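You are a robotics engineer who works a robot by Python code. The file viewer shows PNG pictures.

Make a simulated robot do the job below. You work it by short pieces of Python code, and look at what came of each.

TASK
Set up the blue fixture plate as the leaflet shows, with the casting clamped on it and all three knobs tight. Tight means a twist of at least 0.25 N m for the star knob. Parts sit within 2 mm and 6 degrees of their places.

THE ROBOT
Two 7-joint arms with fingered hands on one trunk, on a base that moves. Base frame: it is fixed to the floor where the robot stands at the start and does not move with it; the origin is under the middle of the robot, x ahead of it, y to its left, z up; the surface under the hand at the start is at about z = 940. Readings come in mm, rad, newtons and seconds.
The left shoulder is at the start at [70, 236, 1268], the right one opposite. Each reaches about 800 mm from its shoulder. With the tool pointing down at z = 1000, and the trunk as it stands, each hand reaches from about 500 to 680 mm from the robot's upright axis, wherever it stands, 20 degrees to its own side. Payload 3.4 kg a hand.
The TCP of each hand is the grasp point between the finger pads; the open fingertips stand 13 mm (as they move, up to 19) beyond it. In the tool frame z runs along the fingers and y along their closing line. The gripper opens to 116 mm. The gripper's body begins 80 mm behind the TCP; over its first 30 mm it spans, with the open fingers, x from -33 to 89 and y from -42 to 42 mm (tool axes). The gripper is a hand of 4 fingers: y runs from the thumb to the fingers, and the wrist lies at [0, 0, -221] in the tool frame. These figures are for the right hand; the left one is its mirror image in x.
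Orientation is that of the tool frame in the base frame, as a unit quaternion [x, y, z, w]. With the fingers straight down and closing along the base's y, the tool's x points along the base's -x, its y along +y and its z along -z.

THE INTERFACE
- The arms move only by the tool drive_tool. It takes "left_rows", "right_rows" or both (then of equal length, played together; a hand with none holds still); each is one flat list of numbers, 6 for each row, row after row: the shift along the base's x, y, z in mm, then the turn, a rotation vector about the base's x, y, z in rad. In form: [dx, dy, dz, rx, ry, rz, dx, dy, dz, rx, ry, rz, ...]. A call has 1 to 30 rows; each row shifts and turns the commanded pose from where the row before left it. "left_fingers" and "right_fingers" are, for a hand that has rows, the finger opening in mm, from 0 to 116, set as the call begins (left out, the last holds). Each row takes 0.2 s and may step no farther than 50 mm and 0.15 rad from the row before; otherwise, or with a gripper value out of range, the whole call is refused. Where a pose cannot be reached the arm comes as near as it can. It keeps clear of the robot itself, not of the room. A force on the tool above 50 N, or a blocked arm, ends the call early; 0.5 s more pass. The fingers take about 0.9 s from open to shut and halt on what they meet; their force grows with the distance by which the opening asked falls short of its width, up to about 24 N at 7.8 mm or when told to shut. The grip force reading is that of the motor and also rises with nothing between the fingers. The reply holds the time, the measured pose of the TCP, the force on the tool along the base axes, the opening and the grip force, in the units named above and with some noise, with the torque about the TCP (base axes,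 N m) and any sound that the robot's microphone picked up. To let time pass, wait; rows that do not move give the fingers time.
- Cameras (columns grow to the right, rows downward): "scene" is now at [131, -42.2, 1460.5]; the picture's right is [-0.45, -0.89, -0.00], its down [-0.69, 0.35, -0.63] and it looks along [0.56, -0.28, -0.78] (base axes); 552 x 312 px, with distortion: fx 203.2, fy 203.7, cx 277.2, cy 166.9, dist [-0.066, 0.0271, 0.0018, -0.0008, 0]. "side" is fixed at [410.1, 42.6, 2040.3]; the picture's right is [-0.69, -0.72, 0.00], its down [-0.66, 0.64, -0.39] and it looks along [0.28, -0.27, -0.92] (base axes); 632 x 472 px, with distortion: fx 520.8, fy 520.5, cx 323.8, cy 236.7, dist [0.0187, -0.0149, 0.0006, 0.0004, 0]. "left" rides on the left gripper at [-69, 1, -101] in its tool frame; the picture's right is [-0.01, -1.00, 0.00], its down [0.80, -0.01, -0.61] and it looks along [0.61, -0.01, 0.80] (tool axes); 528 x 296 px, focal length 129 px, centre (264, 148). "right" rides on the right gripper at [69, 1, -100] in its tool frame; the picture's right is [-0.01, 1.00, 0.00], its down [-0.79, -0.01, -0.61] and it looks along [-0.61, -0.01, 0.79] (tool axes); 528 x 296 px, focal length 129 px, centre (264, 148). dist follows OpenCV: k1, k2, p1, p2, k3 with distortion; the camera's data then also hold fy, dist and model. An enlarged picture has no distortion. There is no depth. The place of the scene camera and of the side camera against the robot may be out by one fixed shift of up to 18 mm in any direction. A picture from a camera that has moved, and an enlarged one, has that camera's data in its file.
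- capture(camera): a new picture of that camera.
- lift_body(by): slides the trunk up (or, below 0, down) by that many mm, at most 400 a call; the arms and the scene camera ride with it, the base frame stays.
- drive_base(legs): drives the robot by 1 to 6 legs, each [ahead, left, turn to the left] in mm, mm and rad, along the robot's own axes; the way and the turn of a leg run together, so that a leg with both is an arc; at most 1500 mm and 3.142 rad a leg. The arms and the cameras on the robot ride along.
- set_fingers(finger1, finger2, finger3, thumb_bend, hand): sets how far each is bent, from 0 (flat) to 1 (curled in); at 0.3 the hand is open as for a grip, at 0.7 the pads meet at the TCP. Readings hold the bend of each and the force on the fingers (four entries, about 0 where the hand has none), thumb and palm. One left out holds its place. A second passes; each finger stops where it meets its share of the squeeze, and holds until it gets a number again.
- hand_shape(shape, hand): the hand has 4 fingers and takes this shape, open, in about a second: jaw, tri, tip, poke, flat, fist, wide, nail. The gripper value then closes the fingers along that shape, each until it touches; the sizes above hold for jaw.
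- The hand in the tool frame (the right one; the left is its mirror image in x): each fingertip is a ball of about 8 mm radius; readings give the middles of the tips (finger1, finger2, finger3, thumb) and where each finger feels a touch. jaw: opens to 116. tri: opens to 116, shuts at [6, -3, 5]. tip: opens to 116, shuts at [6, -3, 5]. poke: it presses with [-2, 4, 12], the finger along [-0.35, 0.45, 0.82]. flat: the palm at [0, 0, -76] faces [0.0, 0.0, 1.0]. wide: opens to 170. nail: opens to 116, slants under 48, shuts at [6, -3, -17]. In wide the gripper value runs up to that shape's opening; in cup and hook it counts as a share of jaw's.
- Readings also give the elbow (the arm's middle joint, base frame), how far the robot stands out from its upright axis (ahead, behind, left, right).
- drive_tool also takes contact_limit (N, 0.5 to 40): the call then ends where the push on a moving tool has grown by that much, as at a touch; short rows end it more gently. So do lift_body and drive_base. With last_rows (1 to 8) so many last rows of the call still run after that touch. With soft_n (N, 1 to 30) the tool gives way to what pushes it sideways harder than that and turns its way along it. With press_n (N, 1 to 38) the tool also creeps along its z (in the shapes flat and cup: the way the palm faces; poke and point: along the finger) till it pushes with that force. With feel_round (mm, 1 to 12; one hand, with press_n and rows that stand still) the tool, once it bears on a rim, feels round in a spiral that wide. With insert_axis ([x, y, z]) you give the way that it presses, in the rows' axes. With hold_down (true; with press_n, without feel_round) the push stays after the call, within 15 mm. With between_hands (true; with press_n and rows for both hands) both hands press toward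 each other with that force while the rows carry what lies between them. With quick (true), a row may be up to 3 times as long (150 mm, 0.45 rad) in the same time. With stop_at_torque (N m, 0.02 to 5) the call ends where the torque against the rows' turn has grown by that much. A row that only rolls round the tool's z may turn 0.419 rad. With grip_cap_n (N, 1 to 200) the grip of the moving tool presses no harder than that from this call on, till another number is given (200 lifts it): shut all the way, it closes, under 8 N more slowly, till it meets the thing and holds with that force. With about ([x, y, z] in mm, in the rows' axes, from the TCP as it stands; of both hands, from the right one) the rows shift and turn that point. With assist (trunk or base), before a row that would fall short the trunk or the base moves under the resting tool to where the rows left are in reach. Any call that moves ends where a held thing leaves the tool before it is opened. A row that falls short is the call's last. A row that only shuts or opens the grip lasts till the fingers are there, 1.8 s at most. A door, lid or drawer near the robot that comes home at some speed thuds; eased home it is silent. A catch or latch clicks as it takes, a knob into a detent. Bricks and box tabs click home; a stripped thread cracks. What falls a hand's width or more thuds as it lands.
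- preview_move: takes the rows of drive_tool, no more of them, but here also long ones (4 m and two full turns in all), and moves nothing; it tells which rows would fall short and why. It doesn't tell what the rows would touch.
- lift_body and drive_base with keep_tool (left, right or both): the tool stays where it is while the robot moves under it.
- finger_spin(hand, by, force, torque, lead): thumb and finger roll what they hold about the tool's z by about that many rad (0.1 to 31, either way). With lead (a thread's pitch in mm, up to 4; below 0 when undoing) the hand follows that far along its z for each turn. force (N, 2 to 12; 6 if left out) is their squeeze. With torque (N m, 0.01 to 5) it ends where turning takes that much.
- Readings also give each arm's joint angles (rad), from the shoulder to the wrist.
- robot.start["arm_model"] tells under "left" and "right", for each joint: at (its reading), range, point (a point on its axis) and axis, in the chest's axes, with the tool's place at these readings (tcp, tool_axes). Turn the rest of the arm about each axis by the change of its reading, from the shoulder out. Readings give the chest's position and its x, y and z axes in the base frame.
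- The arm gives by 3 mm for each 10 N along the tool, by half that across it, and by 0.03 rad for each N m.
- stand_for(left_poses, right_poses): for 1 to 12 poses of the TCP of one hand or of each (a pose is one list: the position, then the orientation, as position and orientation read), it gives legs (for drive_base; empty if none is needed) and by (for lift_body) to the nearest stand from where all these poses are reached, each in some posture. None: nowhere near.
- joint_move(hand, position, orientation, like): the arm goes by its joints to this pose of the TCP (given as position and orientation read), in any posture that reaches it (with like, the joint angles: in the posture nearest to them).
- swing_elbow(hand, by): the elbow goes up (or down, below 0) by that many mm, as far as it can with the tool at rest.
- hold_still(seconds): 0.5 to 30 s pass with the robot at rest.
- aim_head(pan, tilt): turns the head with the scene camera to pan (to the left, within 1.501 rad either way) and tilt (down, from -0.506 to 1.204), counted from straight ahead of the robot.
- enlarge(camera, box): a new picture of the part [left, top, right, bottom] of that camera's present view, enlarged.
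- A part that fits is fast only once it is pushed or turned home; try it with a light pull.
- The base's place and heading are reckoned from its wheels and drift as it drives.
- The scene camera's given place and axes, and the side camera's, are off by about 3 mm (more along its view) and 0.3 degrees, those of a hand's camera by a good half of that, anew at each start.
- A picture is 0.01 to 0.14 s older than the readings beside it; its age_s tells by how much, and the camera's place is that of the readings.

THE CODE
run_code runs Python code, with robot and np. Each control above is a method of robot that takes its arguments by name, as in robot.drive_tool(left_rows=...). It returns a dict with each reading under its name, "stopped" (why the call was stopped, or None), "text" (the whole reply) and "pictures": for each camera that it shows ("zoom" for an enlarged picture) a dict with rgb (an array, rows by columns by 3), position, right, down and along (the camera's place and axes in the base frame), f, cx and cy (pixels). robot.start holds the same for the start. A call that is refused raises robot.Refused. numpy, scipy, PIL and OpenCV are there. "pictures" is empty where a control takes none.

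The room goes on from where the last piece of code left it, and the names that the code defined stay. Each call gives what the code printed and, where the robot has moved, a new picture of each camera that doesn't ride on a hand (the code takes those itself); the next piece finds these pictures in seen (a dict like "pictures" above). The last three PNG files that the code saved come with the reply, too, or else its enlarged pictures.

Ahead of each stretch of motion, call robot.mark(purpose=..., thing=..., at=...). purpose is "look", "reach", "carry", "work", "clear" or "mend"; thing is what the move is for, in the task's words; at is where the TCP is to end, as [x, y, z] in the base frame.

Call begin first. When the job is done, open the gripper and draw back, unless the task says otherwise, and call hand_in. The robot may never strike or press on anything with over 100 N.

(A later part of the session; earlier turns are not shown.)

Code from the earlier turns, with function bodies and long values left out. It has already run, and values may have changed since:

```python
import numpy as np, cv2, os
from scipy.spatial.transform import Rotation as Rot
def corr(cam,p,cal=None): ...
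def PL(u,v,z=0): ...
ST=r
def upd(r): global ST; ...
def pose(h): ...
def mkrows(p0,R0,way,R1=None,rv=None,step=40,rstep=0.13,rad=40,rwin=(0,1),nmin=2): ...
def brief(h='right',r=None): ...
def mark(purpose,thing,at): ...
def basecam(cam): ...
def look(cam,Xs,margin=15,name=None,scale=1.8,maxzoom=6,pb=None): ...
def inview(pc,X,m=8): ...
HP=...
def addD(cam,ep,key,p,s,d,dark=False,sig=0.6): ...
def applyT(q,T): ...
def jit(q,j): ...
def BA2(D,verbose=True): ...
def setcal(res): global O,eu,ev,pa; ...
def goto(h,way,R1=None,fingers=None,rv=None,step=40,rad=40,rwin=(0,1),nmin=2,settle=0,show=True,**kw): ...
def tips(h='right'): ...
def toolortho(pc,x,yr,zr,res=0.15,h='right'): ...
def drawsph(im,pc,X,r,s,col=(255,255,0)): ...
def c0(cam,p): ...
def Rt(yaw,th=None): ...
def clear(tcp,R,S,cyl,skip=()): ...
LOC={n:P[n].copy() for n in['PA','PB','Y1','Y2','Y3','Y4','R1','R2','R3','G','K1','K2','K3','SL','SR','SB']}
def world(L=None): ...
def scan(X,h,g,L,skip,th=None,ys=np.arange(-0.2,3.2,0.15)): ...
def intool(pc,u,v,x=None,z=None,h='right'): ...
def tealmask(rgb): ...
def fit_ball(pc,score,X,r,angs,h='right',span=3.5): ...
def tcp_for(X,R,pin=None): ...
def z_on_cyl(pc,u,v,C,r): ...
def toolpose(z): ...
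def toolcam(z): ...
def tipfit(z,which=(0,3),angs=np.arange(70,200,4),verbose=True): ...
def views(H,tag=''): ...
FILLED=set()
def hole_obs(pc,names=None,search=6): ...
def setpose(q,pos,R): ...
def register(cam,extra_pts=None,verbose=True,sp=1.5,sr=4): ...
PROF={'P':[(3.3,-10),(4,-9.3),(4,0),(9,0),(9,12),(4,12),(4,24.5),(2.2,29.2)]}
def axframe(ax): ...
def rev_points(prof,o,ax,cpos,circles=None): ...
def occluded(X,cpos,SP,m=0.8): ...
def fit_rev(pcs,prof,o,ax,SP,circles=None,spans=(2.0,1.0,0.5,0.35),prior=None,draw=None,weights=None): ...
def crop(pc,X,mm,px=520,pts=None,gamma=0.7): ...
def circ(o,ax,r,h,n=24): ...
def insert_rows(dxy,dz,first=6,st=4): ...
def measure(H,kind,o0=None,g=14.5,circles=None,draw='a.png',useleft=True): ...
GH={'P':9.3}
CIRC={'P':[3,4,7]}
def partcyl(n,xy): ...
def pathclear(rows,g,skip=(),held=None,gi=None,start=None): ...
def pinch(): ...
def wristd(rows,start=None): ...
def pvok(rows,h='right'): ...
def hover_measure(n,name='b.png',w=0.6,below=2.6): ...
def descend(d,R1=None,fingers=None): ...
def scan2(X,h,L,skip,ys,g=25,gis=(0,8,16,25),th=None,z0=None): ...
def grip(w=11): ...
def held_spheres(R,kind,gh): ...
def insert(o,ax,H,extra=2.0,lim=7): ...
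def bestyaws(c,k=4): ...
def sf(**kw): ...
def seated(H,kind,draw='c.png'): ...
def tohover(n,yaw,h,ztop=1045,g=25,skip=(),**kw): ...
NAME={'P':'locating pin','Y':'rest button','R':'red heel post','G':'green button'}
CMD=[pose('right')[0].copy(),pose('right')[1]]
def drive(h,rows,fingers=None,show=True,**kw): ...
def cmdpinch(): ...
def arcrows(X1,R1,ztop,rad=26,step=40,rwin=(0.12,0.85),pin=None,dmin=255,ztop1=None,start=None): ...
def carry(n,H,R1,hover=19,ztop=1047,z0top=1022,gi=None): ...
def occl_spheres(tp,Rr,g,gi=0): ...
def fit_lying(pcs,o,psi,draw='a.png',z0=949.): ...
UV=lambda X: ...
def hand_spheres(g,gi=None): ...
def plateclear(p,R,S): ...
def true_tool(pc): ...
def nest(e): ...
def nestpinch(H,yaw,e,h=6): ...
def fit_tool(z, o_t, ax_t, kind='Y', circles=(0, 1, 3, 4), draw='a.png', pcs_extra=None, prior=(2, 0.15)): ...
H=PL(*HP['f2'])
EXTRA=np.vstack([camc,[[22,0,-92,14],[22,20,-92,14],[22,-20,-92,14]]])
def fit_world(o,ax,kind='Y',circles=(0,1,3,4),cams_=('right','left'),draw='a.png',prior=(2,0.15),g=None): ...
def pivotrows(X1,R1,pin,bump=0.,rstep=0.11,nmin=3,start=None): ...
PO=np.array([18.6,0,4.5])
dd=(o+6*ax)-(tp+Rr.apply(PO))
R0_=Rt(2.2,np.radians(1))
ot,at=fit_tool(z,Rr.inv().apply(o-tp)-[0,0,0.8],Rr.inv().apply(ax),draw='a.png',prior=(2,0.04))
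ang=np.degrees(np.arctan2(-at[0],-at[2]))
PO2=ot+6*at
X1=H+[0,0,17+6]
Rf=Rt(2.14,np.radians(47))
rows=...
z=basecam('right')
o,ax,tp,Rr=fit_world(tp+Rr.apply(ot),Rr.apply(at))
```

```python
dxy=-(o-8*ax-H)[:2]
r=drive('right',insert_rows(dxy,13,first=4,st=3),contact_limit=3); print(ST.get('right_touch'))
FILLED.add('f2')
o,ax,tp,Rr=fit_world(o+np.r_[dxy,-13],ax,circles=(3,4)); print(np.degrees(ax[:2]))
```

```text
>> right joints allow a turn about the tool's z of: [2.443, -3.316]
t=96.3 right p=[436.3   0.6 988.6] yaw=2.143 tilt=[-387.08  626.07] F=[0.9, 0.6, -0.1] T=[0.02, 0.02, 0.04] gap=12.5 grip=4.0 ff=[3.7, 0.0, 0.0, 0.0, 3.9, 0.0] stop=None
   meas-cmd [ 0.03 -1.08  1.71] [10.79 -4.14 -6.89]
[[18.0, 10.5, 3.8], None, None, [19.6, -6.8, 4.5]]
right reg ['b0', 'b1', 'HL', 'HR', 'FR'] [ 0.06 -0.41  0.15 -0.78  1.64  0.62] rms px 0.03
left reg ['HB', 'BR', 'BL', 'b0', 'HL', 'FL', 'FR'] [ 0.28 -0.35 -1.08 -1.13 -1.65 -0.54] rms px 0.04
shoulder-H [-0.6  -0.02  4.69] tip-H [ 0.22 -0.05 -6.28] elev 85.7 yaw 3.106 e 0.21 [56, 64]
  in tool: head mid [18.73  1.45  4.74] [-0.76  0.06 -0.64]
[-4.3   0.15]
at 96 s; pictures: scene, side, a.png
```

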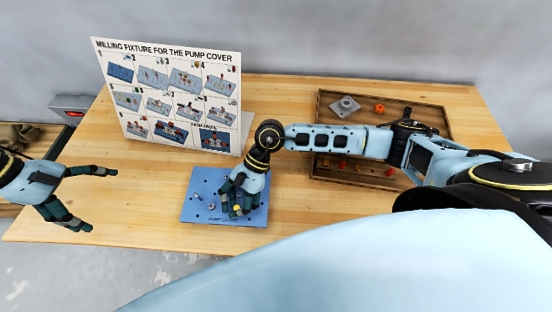

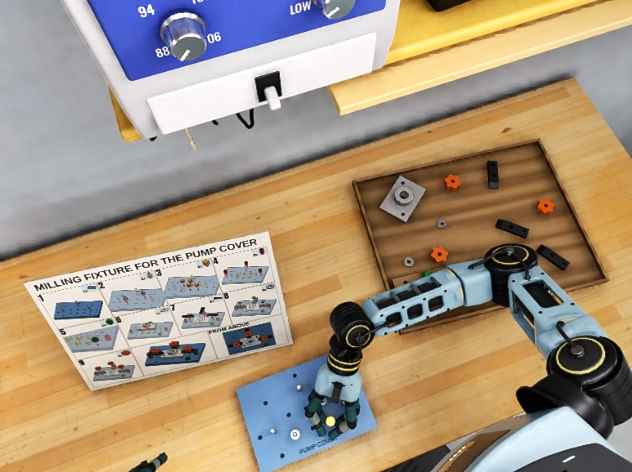

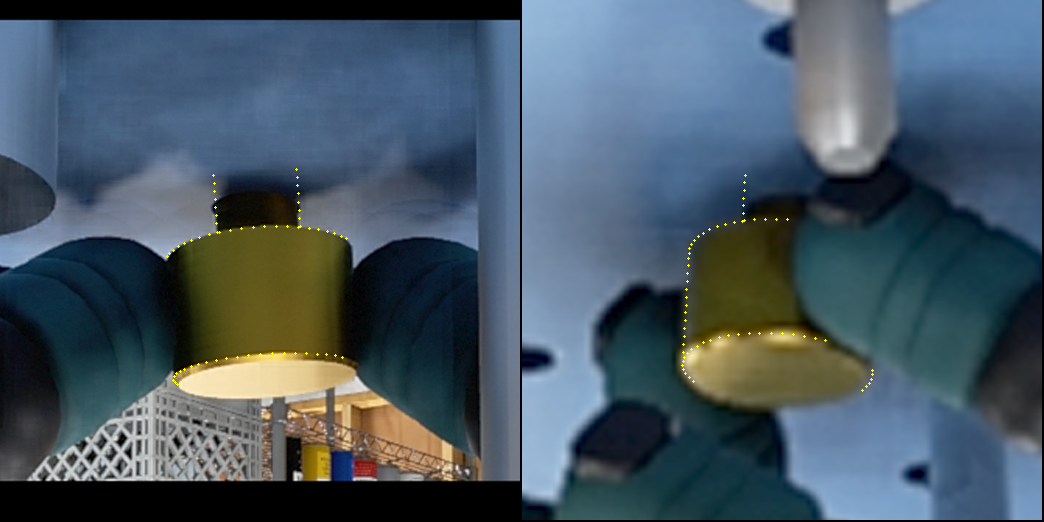

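```python
drive('right',np.zeros((2,6)),fingers=23)
LOC['Y1']=PL(*HP['f2'])
o,ax,tp,Rr=fit_world(H,np.array([0,0,1.]),circles=(3,4),prior=(2,0.03)); print(np.degrees(ax[:2]))
def hand_spheres(g,gi=None):
    S=[]; N=[]
    for sx,gg in((18.5,g),(-19.3,g if gi is None else gi)):
        for sy in(1,-1):
            yt=gg/2+8; zt_=4.6
            if gg<14: yt=6+gg*9/14; zt_=0.8+gg*3.4/14
            a=np.array([sx,sy*yt,zt_]);k=np.array([sx,sy*(42+0.15*gg),-41.]);b=np.array([sx,sy*30,-80.])
            for t in np.linspace(0,1,12): S.append(np.r_[a+(k-a)*t,7.8+1.7*t])
            S.append(np.r_[k,11.5])
            for t in np.linspace(0,1,7)[1:]: S.append(np.r_[k+(b-k)*t,11])
            for dx in(-3,3): S.append(np.r_[a+[dx,3*sy,8],1.7])
    S+= [np.r_[72,0,-104,24],np.r_[0,0,-110,40]]
    return np.array(S)
ysF=np.arange(0.05,2.7,0.05)
for th in(14,20,26,32):
    print('tilt',th)
    for n in('Y2','Y4'): print(' pick',n,bestyaws(scan2(LOC[n],9.0,LOC,(n,),ysF,gis=(0,7,14,25),th=np.radians(th)),3))
    for hn in('b0','b1','f1'):
        L=dict(LOC); a=bestyaws(scan2(PL(*HP[hn]),12,L,(),ysF,g=22,gis=(0,11,22),th=np.radians(th)),3)
        for k,h2 in enumerate(('b0','b1','f1')):
            if h2!=hn: L['Yx%d'%k]=PL(*HP[h2])
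        print(' place',hn,'alone',a,' | all',bestyaws(scan2(PL(*HP[hn]),12,L,(),ysF,g=22,gis=(0,11,22),th=np.radians(th)),3))
```

```text
>> right joints allow a turn about the tool's z of: [2.443, -3.316]
t=97.6 right p=[435.9   1.  988.5] yaw=2.146 tilt=[-387.82  625.92] F=[0.7, 0.9, -0.3] T=[-0.04, 0.02, 0.02] gap=23.6 grip=0.1 ff=[0.0, 0.0, 0.0, 0.0, 0.1, 0.0] stop=None
   meas-cmd [-0.37 -0.68  1.61] [11.5  -4.52 -5.29]
right reg ['b0', 'b1', 'HL', 'HR', 'FR'] [-0.04 -0.44  0.1  -0.61  1.46  0.42] rms px 0.01
left reg ['HB', 'BR', 'BL', 'b0', 'HL', 'FL'] [ 0.09 -0.45 -1.13 -1.12 -1.65 -0.18] rms px 0.04
shoulder-H [ 0.71 -1.32  0.25] tip-H [  1.14  -2.12 -10.72] elev 85.3 yaw 2.054 e 0.44 [48, 21]
  in tool: head mid [23.31  0.55  6.12] [-0.79 -0.01 -0.61]
[-2.2   4.19]
tilt 14
 pick Y2 0.05:0.5 1.05:-3.4 2.50:2.0
 pick Y4 0.05:0.2 1.05:-3.4 2.35:6.1
 place b0 alone 0.30:2.4 1.65:-4.0 2.70:-5.3  | all 0.30:2.4 1.65:-4.0 2.70:-5.3
 place b1 alone 0.85:4.4 2.00:7.1 2.70:-5.3  | all 0.95:-0.1 1.95:-1.0 2.25:-1.2
 place f1 alone 0.15:3.6 1.15:-6.0 2.20:3.4  | all 0.30:-1.2 1.15:-6.0 2.20:3.4
tilt 20
 pick Y2 0.05:1.5 1.05:-1.9 2.50:3.4
 pick Y4 0.05:1.2 1.05:-1.9 2.30:8.8
 place b0 alone 0.30:3.9 1.45:-5.3 1.65:-2.8  | all 0.30:3.9 1.45:-5.3 1.65:-2.8
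 place b1 alone 0.95:3.2 1.95:6.0 2.70:-4.6  | all 0.90:2.5 1.95:2.5 2.05:2.5
 place f1 alone 0.15:3.2 1.15:-5.7 2.20:2.9  | all 0.15:2.5 1.15:-5.7 2.20:2.9
tilt 26
 pick Y2 0.05:3.1 1.05:1.1 2.50:4.9
 pick Y4 0.05:2.7 1.05:1.1 2.30:10.1
 place b0 alone 0.20:3.9 1.65:-1.3 2.70:-9.0  | all 0.20:3.5 1.65:-1.3 2.70:-9.0
 place b1 alone 1.00:3.0 1.95:3.6 2.70:-3.3  | all 1.05:1.8 1.95:3.6 2.70:-3.3
 place f1 alone 0.15:2.7 2.15:2.6 2.70:-1.6  | all 0.15:2.7 2.15:2.6 2.70:-1.6
tilt 32
 pick Y2 0.05:4.4 1.05:4.1 2.45:6.4
 pick Y4 0.05:4.1 1.05:4.1 2.30:10.5
 place b0 alone 0.15:3.4 1.65:0.6 2.40:-7.1  | all 0.20:2.0 1.65:0.6 2.40:-7.1
 place b1 alone 1.10:1.6 1.95:1.5 2.70:-2.1  | all 1.10:1.6 1.95:1.5 2.70:-2.1
 place f1 alone 0.20:2.3 1.15:-0.6 2.15:2.2  | all 0.20:2.3 1.15:-0.6 2.15:2.2
at 98 s; pictures: scene, side, a.png
```

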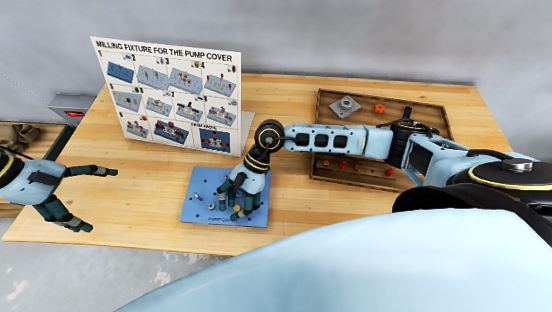

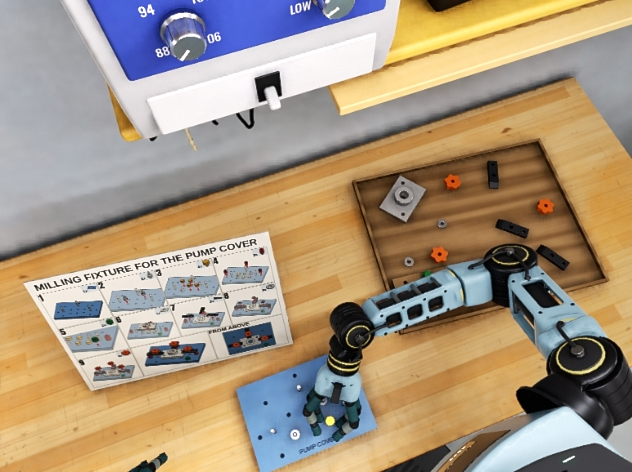

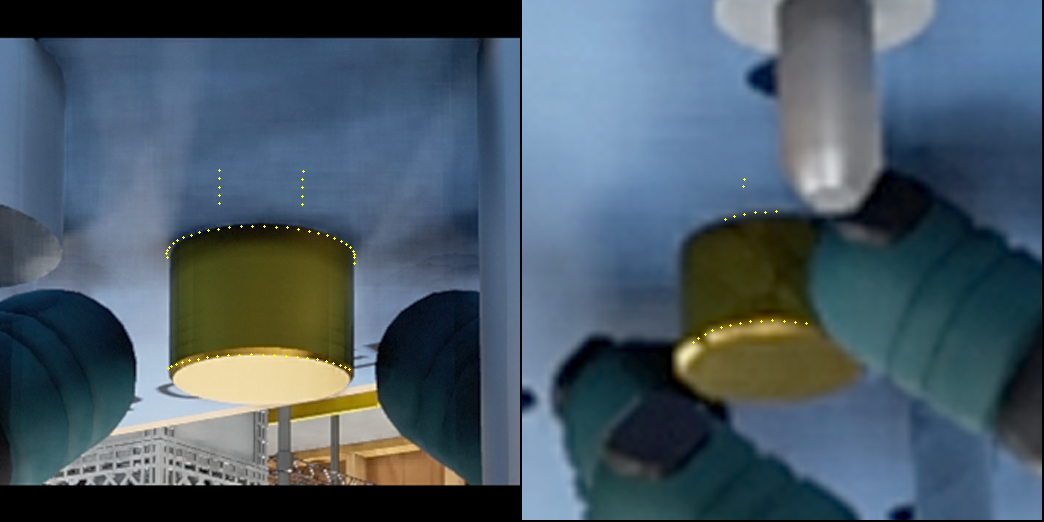

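```python
def tohover(n,yaw,h,th=20,ztop=1040,ztop1=1020,g=25,skip=(),**kw):
    R1=Rt(yaw,np.radians(th)); X=np.r_[LOC[n][:2],958+h]
    rows=np.vstack([arcrows(X+[0,0,22],R1,ztop,ztop1=ztop1,dmin=250),np.zeros((1,6))])
    c=pathclear(rows,g,skip=(n,)+tuple(skip),held=EXTRA); ok=pvok(rows); print('clear',c,ok)
    assert ok and c[0]>1.5
    mark('reach',NAME[n[0]],tcp_for(X,R1)); drive('right',rows,**kw)
PIN=np.array([18.5,-0.2,4.5])
tohover('Y2',1.05,9,th=30,skip=('Y1',),fingers=25)
seated(PL(*HP['f2']),'Y')
d=hover_measure('Y2',below=2.6)
```

```text
arc rows 17 bow 0 wrist d 266.0 380.0
clear (np.float64(8.8), 'PB:t', 0) True
  >> right joints allow a turn about the tool's z of: [4.363, -3.142]
t=102.4 right p=[ 443.9 -481.5 1001.8] yaw=1.055 tilt=[255.33 436.59] F=[0.2, 0.5, -1.1] T=[0.02, -0.01, -0.01] gap=25.7 grip=0.2 ff=[0.0, 0.0, 0.0, 0.0, 0.0, 0.0] stop=None
   meas-cmd [-0.37  0.68 -0.35] [ 2.79 -8.5   1.86]
seated? [-0.14 -0.05  0.05] [-0.44 -0.08] e 0.25 [88, 98]
part [ 438.59 -491.88  969.6 ] off map [1.   2.35] r 8.69 e 0.030 pinch(cam) [ 438.52 -494.93  988.51] pinch(read) [ 437.36 -493.52  988.56] delta [  1.26   5.16 -23.52]
at 102 s; pictures: scene, side, c.png, b.png
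```

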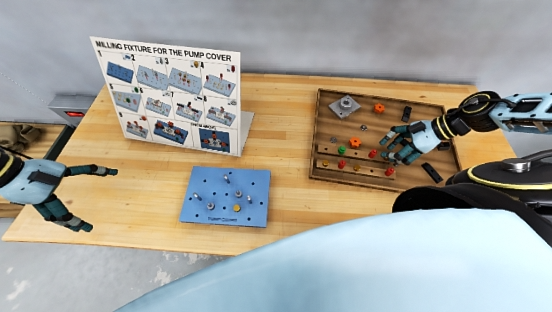

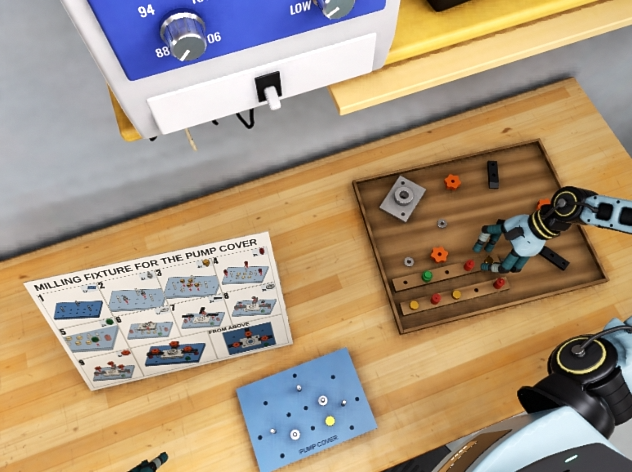

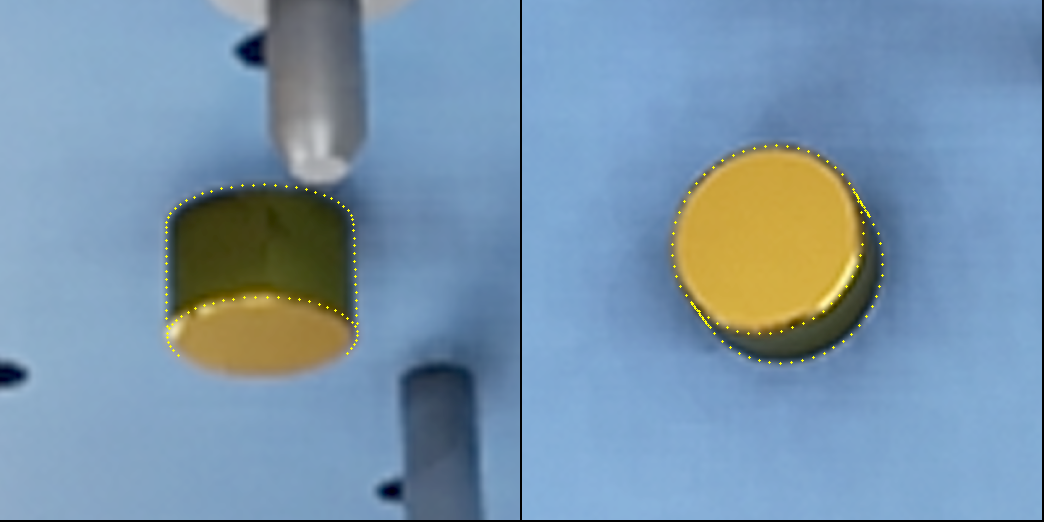

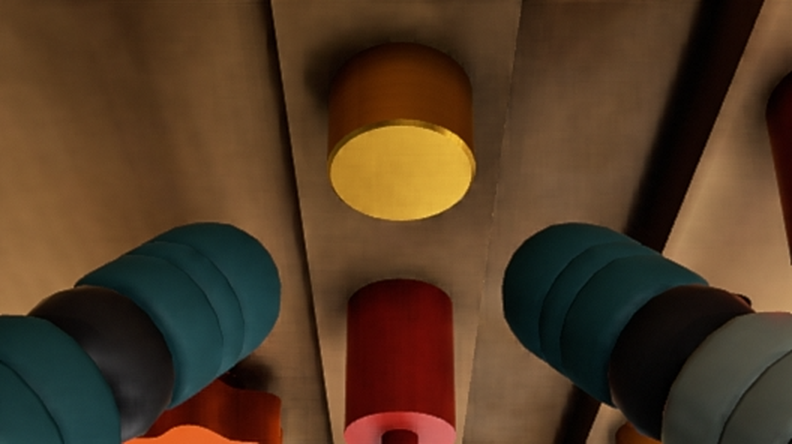

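```python
PROF['R']=[(2.5,-11),(4,-9),(4,0),(9,0),(9,24),(3,24),(3,29.5),(2,31.3)]; CIRC['R']=[3,4,7]; GH['R']=16
PROF['G']=[(2.5,-11),(4,-9),(4,0),(11,0),(11,15),(7,15),(7,20.7)]; CIRC['G']=[3,4,6]; GH['G']=11
CIRC['Y']=[3,4,5]; GH['Y']=9
def hover_measure(n,draw='b.png',gh=None):
    k=n[0]; C=np.r_[LOC[n][:2],958.]; prof=PROF[k][2:]
    z=look('right',[C,C+[0,0,prof[-1][1]]],margin=13); pc=corr('right',z); tp,Rr=toolpose(z)
    S=hand_spheres(ST['right_finger_gap'])[:-2].copy(); S[:,:3]=tp+Rr.apply(S[:,:3])
    o,ax,e,nn=fit_rev([pc],prof,C+[0.5,1,0],[0,0,1],S,circles=[c-2 for c in CIRC[k]],draw=draw,prior=(0.5,0.002),spans=(2.5,1.2,0.5,0.3))
    Xp=tp+Rr.apply(PIN); d=o+[0,0,gh or GH[k]]-Xp
    print('part base',o,'off map',o-C,'e %.2f'%e,nn,'pinch(cam)',Xp,'(read)',pinch(),'(cmd)',cmdpinch(),'delta',d)
    return d
def descend(d,blend=0.5):
    # half of the present lag of the arm is expected to go on the way down
    lag=(pinch()-cmdpinch())*blend; dd=d+lag
    rows=mkrows(np.zeros(3),Rot.identity(),[dd*[1,1,0.45],dd],step=8,rad=6)
    return drive('right',np.vstack([rows,np.zeros((1,6))]))
d=hover_measure('Y2','a.png')
if np.linalg.norm(d[:2])<4 and abs(d[2]+22)<3:
    descend(d); d=hover_measure('Y2','b.png')
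```

```text
part base [ 437.68 -493.52  959.28] off map [0.09 0.7  1.28] e 0.28 [148] pinch(cam) [ 438.52 -494.93  988.51] (read) [ 437.36 -493.52  988.56] (cmd) [ 437.59 -494.23  989.  ] delta [ -0.84   1.41 -20.23]
  >> right joints allow a turn about the tool's z of: [4.363, -3.142]
t=103.5 right p=[ 443.4 -481.4  980.4] yaw=1.055 tilt=[255.33 436.59] F=[0.3, 0.1, 0.6] T=[-0.02, 0.02, 0.02] gap=25.7 grip=0.0 ff=[0.1, 0.0, 0.1, 0.0, 0.0, 0.0] stop=None
   meas-cmd [ 0.09 -0.98 -1.3 ] [ 2.79 -8.5   1.86]
part base [ 435.61 -493.96  959.4 ] off map [-1.98  0.27  1.4 ] e 0.38 [134] pinch(cam) [ 436.2  -493.75  968.64] (read) [ 436.86 -493.42  967.16] (cmd) [ 436.63 -492.47  968.55] delta [-0.59 -0.21 -0.24]
at 104 s; pictures: scene, side, a.png, b.png
```

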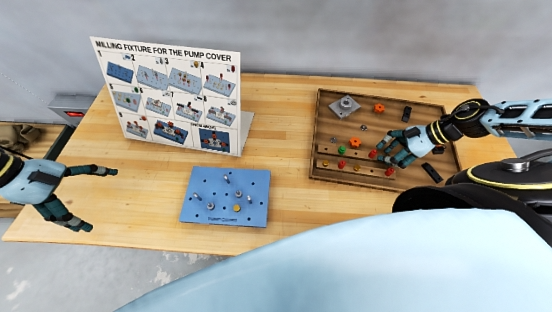

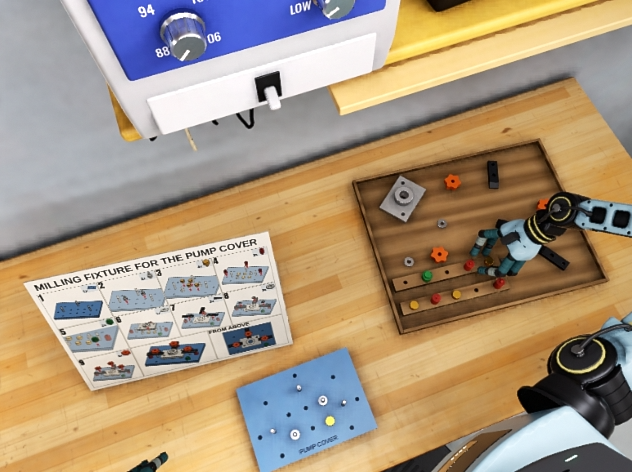

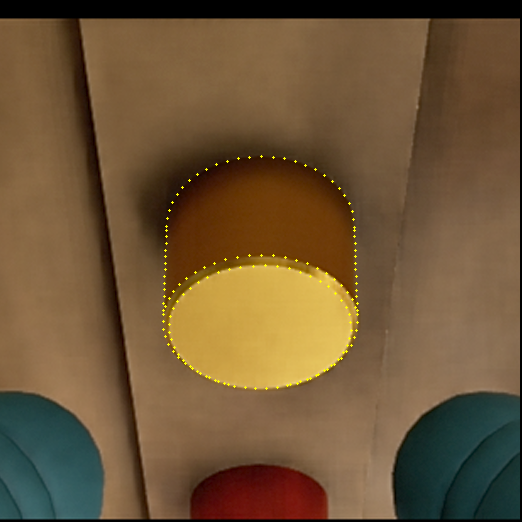

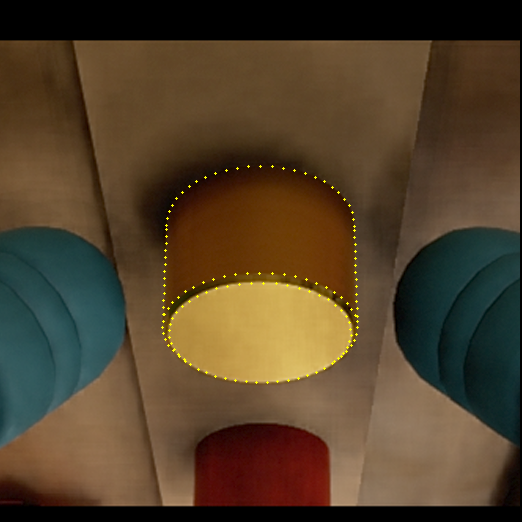

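```python
PROF['Y']=[(2.5,-11),(4,-9),(4,0),(9,0),(9,11.5),(8.5,12)]
mark('carry','rest button',tcp_for(PL(0,20,12),Rt(1.02,np.radians(27))))
drive('right',[[-0.3,0,-0.7,0,0,0]],show=False)
drive('right',np.zeros((1,6)),fingers=0,grip_cap_n=10); print(ST.get('right_touch'),ST['right_fingertips'])
z=look('right',[pinch()],margin=20,name='b.png',scale=1.6); tp,Rr=toolpose(z)
up=Rr.inv().apply([0,0,1.]); ot,at=fit_tool(z,PIN-9*up,up,circles=(3,4,5),prior=(1,0.02))
```

```text
>> right joints allow a turn about the tool's z of: [4.363, -3.142]
   meas-cmd [ 0.29 -0.78 -0.8 ] [ 2.79 -8.5   1.86]
  >> right joints allow a turn about the tool's z of: [4.363, -3.142]
t=105.2 right p=[ 444.2 -481.   980.1] yaw=1.055 tilt=[255.33 436.59] F=[0.5, -0.9, -0.1] T=[-0.01, 0.0, -0.01] gap=9.6 grip=0.8 ff=[0.0, 0.1, 0.0, 0.0, 0.3, 0.0] stop=None
   meas-cmd [ 1.19 -0.58 -0.9 ] [ 2.79 -8.5   1.86]
None [[18.5, 17.1, 4.0], [-19.4, 8.8, 5.3], [-19.4, -5.9, 4.9], [18.5, -15.9, 5.5]]
in tool: shoulder [23.2   0.28 11.77] head mid [20.17  0.26  6.6 ] axis [-0.51 -0.   -0.86] e 0.12 [69]
at 105 s; pictures: scene, side, b.png, a.png
```

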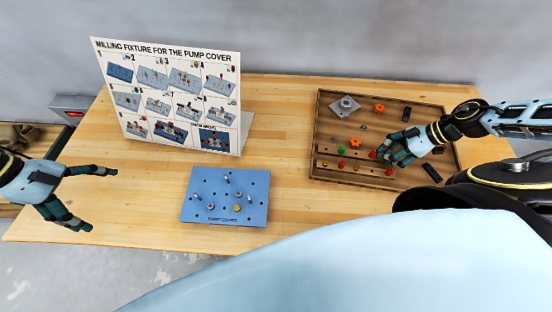

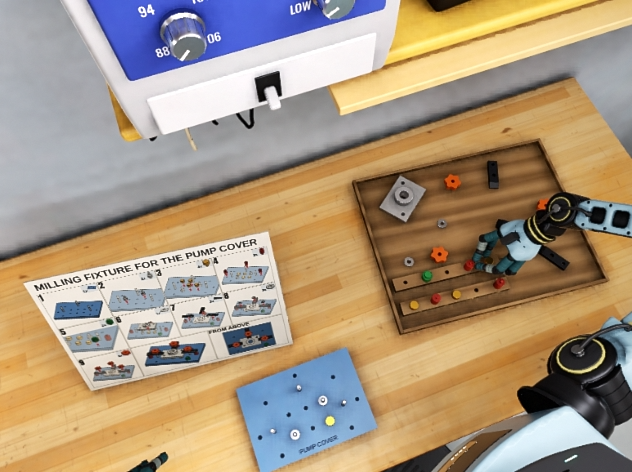

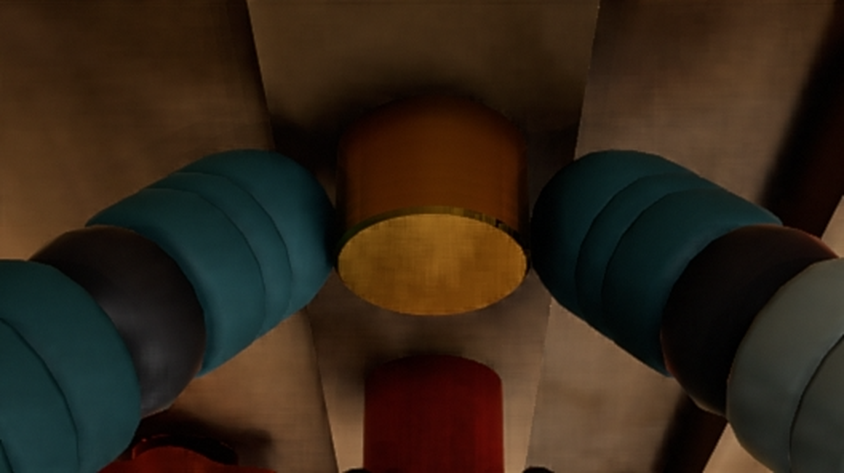

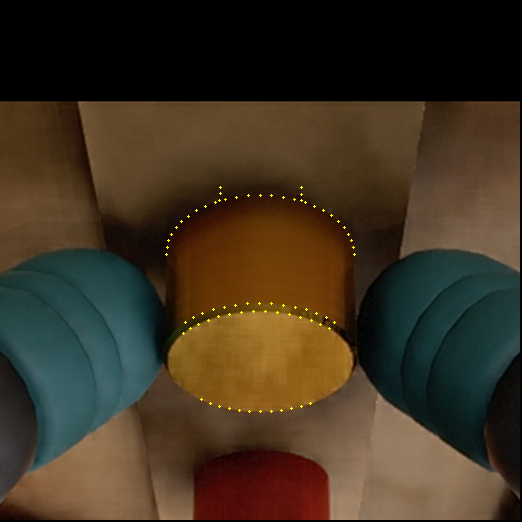

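```python
r=upd(robot.hold_still(seconds=0.5)); brief(); print(ST.get('right_touch'),ST['right_fingertips'],ST['right_bend'])
```

```text
t=105.7 right p=[ 444.2 -481.2  980.1] yaw=1.055 tilt=[255.33 436.59] F=[0.5, 0.2, 0.5] T=[0.02, -0.03, -0.01] gap=8.5 grip=4.6 ff=[4.2, 0.1, 0.0, 0.0, 4.4, 0.1] stop=None
[[20.1, 9.3, 3.4], None, None, [19.5, -8.1, 4.1]] [[19.5, 15.7, 4.2], [-19.1, 7.8, 5.3], [-19.0, -5.0, 5.2], [18.8, -13.7, 3.8]] [0.65, 0.7, 0.71, 0.65]
at 106 s; pictures: scene, side
```

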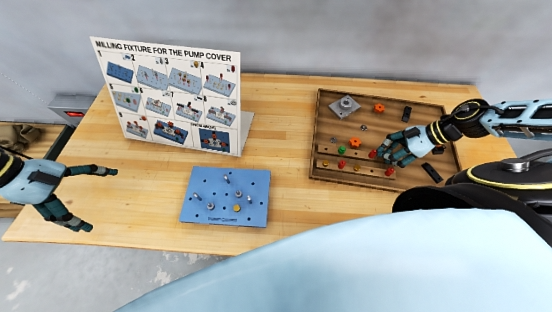

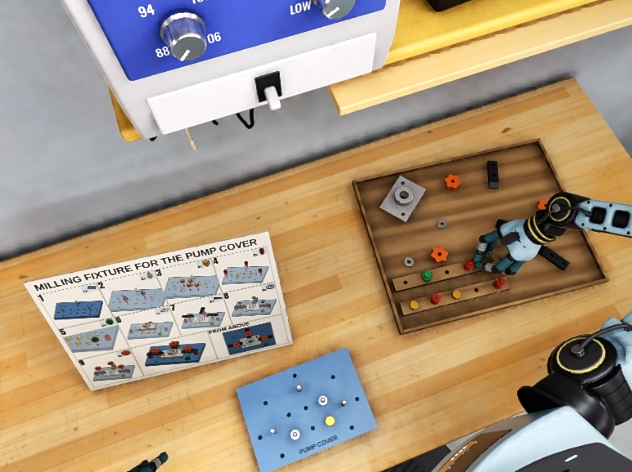

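```python
def carry(n,H,R1,hover=17,ztop=1042,z0top=1020):
    gh=GH[n[0]]; p,R=CMD
    lift=np.array([[0,0,1.5,0,0,0],[0,0,4.5,0,0,0],[0,0,9,0,0,0]],float)
    rows=arcrows(H+[0,0,gh+hover],R1,z0top+gh-9,ztop1=ztop+gh-9,start=(p+[0,0,15],R),dmin=250)
    rows=np.vstack([lift,rows,np.zeros((1,6))])
    c=pathclear(rows[1:],15,skip=(n,),held=np.vstack([held_spheres(R,n[0],gh),EXTRA]),gi=0,start=(p+[0,0,1.5],R)); ok=pvok(rows); print('clear',c,ok)
    assert ok and c[0]>1.5
    mark('carry',NAME[n[0]],tcp_for(H+[0,0,gh],R1)); r=drive('right',rows); print(ST.get('right_touch'),ST['right_fingertips']); return r
H=PL(*HP['b1']); ys=np.arange(0.9,1.2,0.03); print(np.c_[ys,scan2(H,12,LOC,(),ys,g=22,gis=(0,11,22),th=np.radians(28))].T)
GI=0
r=carry('Y2',H,Rt(1.03,np.radians(28)))
if not r['stopped']: o,ax=measure(H,'Y')
```

```text
[[ 0.9   0.93  0.96  0.99  1.02  1.05  1.08  1.11  1.14  1.17]
 [-1.34 -0.43  0.53  1.53  2.55  2.16  1.34  0.54 -0.34 -1.27]]
arc rows 17 bow 40 wrist d 257.0 366.0
clear (np.float64(4.2), 'SB', 18) True
  >> right joints allow a turn about the tool's z of: [1.396, -6.283]
t=111.3 right p=[499.9  22.3 999.4] yaw=1.038 tilt=[249.93 403.27] F=[-0.3, -0.4, 0.4] T=[0.0, 0.0, -0.01] gap=8.0 grip=4.5 ff=[4.1, 0.0, 0.1, 0.0, 4.1, 0.0] stop=None
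   meas-cmd [0.37 0.76 0.69] [  0.08 -10.69   2.95]
[[21.1, 8.5, 3.3], None, None, [20.2, -8.8, 4.2]] [[19.5, 15.7, 4.2], [-19.0, 6.6, 3.8], [-19.0, -5.0, 5.2], [19.0, -15.1, 4.9]]
right reg ['HB', 'BL', 'f1'] [-0.32  0.13 -1.4   1.3   0.51  0.36] rms px 0.02
left reg ['HB', 'BL', 'b0', 'HL', 'FL', 'FR'] [-0.27 -0.45 -1.66 -0.6  -0.2  -0.98] rms px 0.04
part-hole [-1.14 -2.76 17.42] axis deg [3.25 3.49] tip [-1.76 -3.43  6.46] e 0.41 [101, 31]
at 111 s; pictures: scene, side, a.png
```

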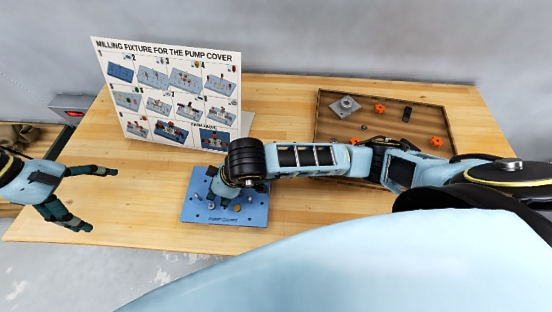

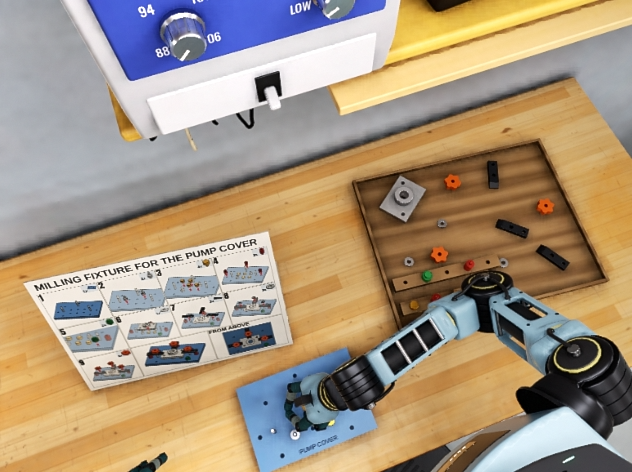

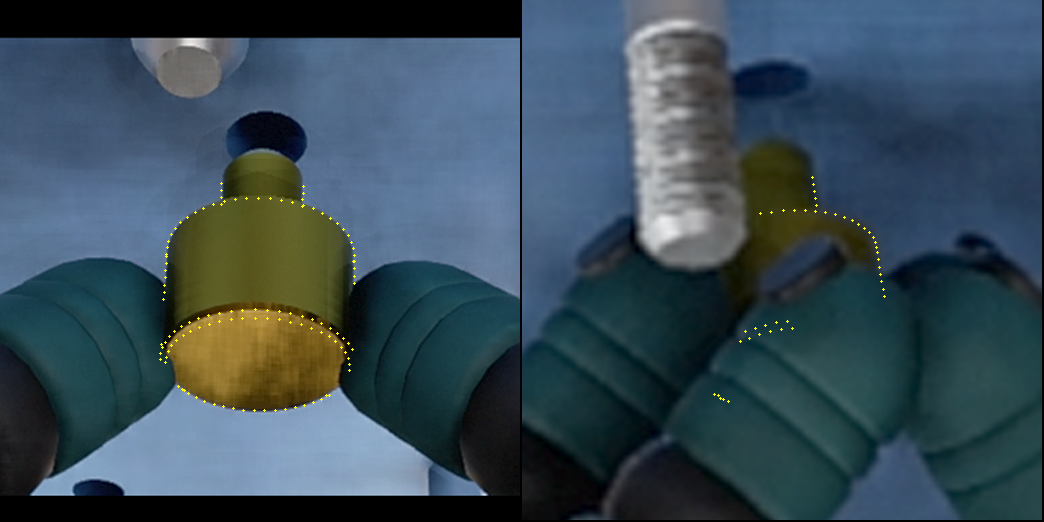

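```python
def measure(H,kind,ot,at,circles=None,draw='a.png',prior=(1.0,0.02)):
    fr=register('right'); fl=register('left'); prof=PROF[kind]
    tp,Rr=true_tool(fr(basecam('right'))); o0=tp+Rr.apply(ot); ax0=Rr.apply(at)
    SP=occl_spheres(tp,Rr,15)
    pcs=[fr(look('right',[o0+[0,0,prof[-1][1]],o0-[0,0,14]],margin=8)),fl(look('left',[o0+[0,0,5]]))]
    o,ax,e,nn=fit_rev(pcs,prof,o0,ax0,SP,circles=circles or [0,1]+CIRC[kind],draw=draw,prior=prior,spans=(1.2,0.6,0.35,0.3))
    print('part-hole',o-H,'axis deg',np.degrees(ax[:2]),'tip',(o-11*ax-H),'e %.2f'%e,nn,'moved in hand',Rr.inv().apply(o-o0))
    return o,ax
o,ax=measure(H,'Y',ot,at)
```

```text
right reg ['HB', 'BL', 'f1'] [-0.36  0.17 -1.39  1.06  0.31  0.14] rms px 0.01
left reg ['HB', 'BL', 'b0', 'HL', 'FL', 'FR'] [-0.25 -0.4  -1.72 -0.79  0.04 -0.92] rms px 0.04
part-hole [-0.91 -2.41 17.13] axis deg [1.91 1.06] tip [-1.28 -2.62  6.14] e 0.29 [131, 53] moved in hand [ 1.16  0.01 -0.82]
at 111 s; pictures: a.png
```

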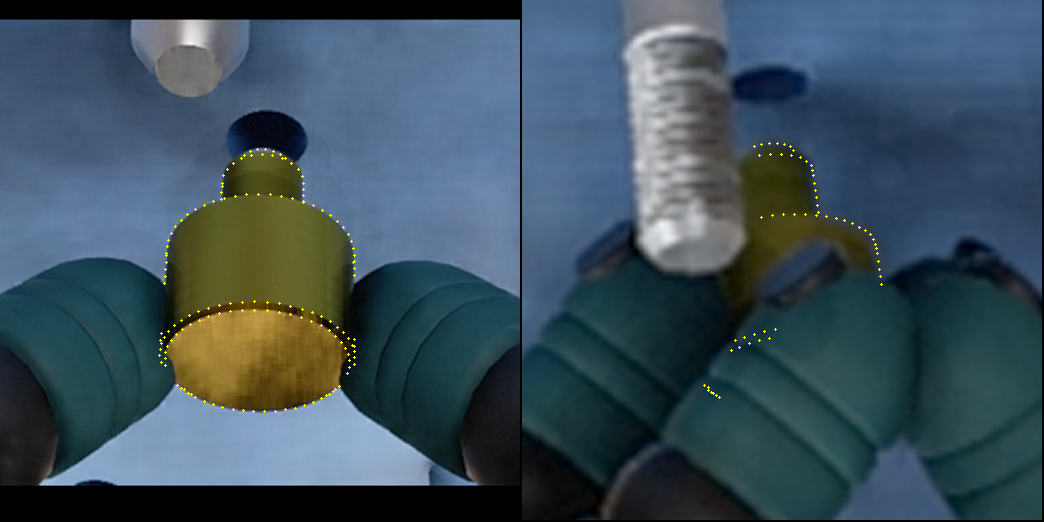

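```python
def insert(o,ax,H,stop=3.0,lim=3.5,blend=0.3):
    dxy=-(o-8*ax-H)[:2]; dz=(o-H)[2]-stop; p,R=pose('right')
    print('clear at end',[clear(p+np.r_[dxy,-dz],R,np.vstack([hand_spheres(g,gi),EXTRA]),world(),(CUR,)) for g,gi in((15,0),(22,22))])
    tipz=(o-11*ax-H)[2]; first=min(tipz-1.0,6)
    r=drive('right',insert_rows(dxy,dz,first=first,st=3.5),contact_limit=lim)
    print('moved',pose('right')[0]-p,'asked',dxy,-dz,ST.get('right_touch')); return r
CUR='Y2'
r=insert(o,ax,H); FILLED.add('b1')
o,ax=measure(H,'Y',ot+[1.1,0,-0.8],at,circles=[3,4,5])
```

```text
clear at end [(np.float64(1.352641316422341), 'SB'), (np.float64(-0.007617111440048063), 'SB')]
  >> right joints allow a turn about the tool's z of: [1.396, -6.283]
t=112.9 right p=[500.8  22.8 984. ] yaw=1.038 tilt=[249.37 400.9 ] F=[0.1, 0.1, 0.7] T=[-0.03, -0.04, -0.01] gap=8.0 grip=4.8 ff=[3.9, 0.0, 0.1, 0.1, 4.1, 0.0] stop=None
   meas-cmd [ 0.09 -1.3  -0.58] [-2.56 -9.96  2.76]
moved [  0.9   0.5 -15.4] asked [1.18 2.56] -14.1276120976637 [[20.1, 8.7, 3.7], None, None, [20.3, -8.3, 4.1]]
right reg ['HB', 'BL', 'f1'] [-0.71 -0.27 -1.54  0.85  0.45  0.56] rms px 0.01
left reg ['HB', 'BL', 'b0', 'HL', 'FL'] [-0.38 -0.43 -1.58 -0.52 -0.62 -1.07] rms px 0.05
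part-hole [0.01 0.23 3.19] axis deg [1.47 0.95] tip [-0.28  0.04 -7.8 ] e 0.23 [95, 22] moved in hand [-0.12 -0.07  0.26]
at 113 s; pictures: scene, side, a.png
```

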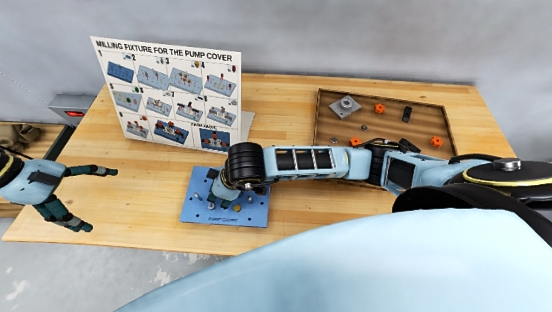

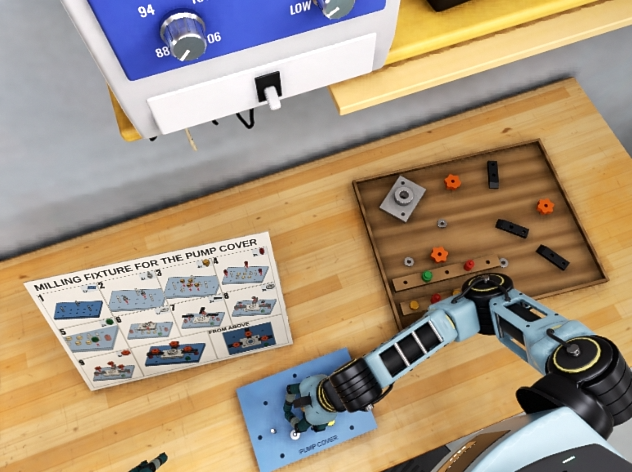

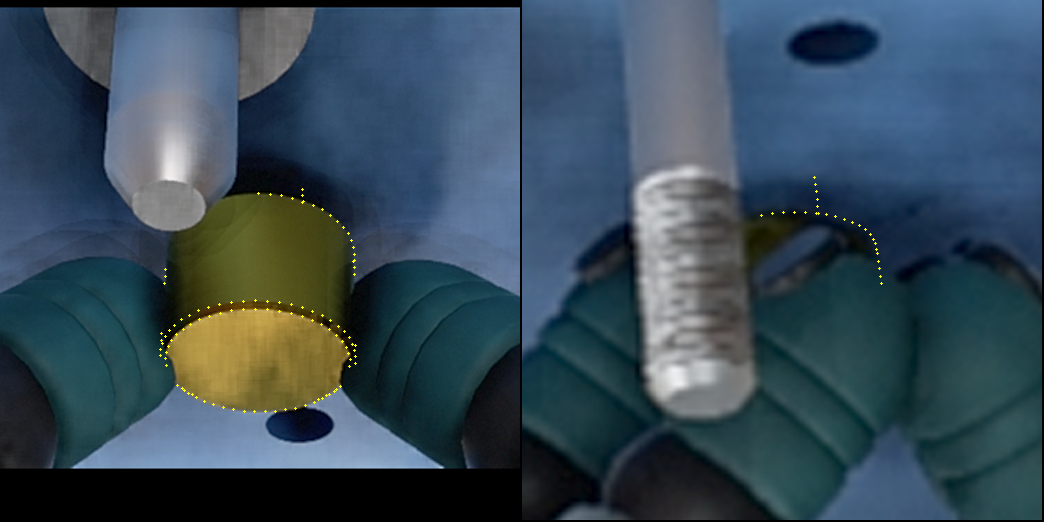

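```python
def release(g=21):
    mark('clear',NAME[CUR[0]],CMD[0]+[0,0,40]); drive('right',np.zeros((2,6)),fingers=g); print(ST.get('right_touch'))
def descend(d):
    rows=mkrows(np.zeros(3),Rot.identity(),[d*[1,1,0.45],d],step=8,rad=6)
    return drive('right',np.vstack([rows,np.zeros((1,6))]))
def tohover(n,yaw,h,th=20,ztop=1040,ztop1=1020,g=25,skip=(),minc=1.5,**kw):
    R1=Rt(yaw,np.radians(th)); X=np.r_[LOC[n][:2],958+h]
    up=np.array([[0,0,4,0,0,0],[0,0,11,0,0,0]],float); st=(CMD[0]+[0,0,15],CMD[1])
    rows=np.vstack([arcrows(X+[0,0,22],R1,ztop,ztop1=ztop1,dmin=250,start=st),np.zeros((1,6))])
    c=pathclear(rows,g,skip=(n,)+tuple(skip),held=EXTRA,start=st); rows=np.vstack([up,rows]); ok=pvok(rows); print('clear',c,ok)
    assert ok and c[0]>minc
    mark('reach',NAME[n[0]],tcp_for(X,R1)); drive('right',rows,**kw)
release(21); LOC['Y2']=H.copy()
tohover('Y4',1.05,9,th=30,skip=('Y2',),g=22,fingers=25)
seated(H,'Y')
GH['Y']=8.6
d=hover_measure('Y4','a.png')
```

```text
>> right joints allow a turn about the tool's z of: [1.396, -6.283]
t=114.1 right p=[500.8  23.1 984.1] yaw=1.038 tilt=[248.35 402.49] F=[-1.1, 0.4, 0.5] T=[0.02, -0.01, 0.02] gap=20.3 grip=0.1 ff=[0.1, 0.0, 0.0, 0.0, 0.1, 0.0] stop=None
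   meas-cmd [ 0.09 -1.   -0.48] [-0.87 -9.    3.18]
None
arc rows 14 bow 40 wrist d 252.0 334.0
clear (np.float64(0.7), 'SB', 0) True
Traceback (most recent call last):
  File "code81", line 15, in <module>
    tohover('Y4',1.05,9,th=30,skip=('Y2',),g=22,fingers=25)
    ~~~~~~~^^^^^^^^^^^^^^^^^^^^^^^^^^^^^^^^^^^^^^^^^^^^^^^^
  File "code81", line 12, in tohover
    assert ok and c[0]>minc
           ^^^^^^^^^^^^^^^^
AssertionError
at 114 s; pictures: scene, side
```

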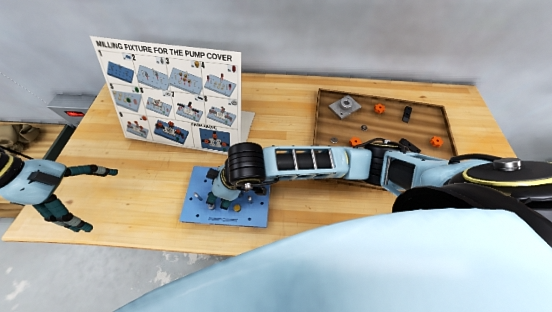

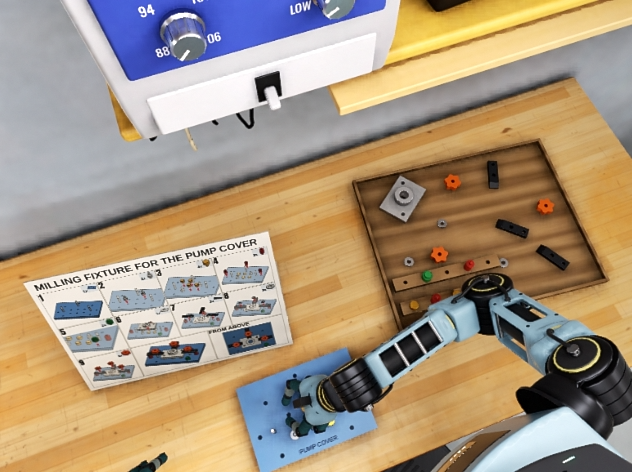

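```python
tohover('Y4',1.05,9,th=30,skip=('Y2',),g=21,minc=0.3)
seated(H,'Y')
GH['Y']=8.6
d=hover_measure('Y4','a.png')
```

```text
arc rows 14 bow 40 wrist d 252.0 334.0
clear (np.float64(0.9), 'SB', 0) True
  >> right joints allow a turn about the tool's z of: [4.538, -3.491]
t=118.8 right p=[ 443.1 -373.2 1001.7] yaw=1.048 tilt=[252.25 435.61] F=[0.7, 0.5, -0.6] T=[0.01, 0.0, 0.02] gap=20.3 grip=0.1 ff=[0.1, 0.1, 0.0, 0.0, 0.0, 0.0] stop=None
   meas-cmd [-0.73 -1.51 -0.45] [ 2.9  -2.77 -2.46]
seated? [-0.29 -0.18 -0.02] [ 0.04 -0.11] e 0.25 [78, 153]
part base [ 436.68 -382.19  959.22] off map [-0.47  1.54  1.22] e 0.16 [141] pinch(cam) [ 436.55 -384.71  989.23] (read) [ 436.43 -385.19  988.5 ] (cmd) [ 437.15 -383.73  989.  ] delta [  0.13   2.52 -21.41]
at 119 s; pictures: scene, side, c.png, a.png
```

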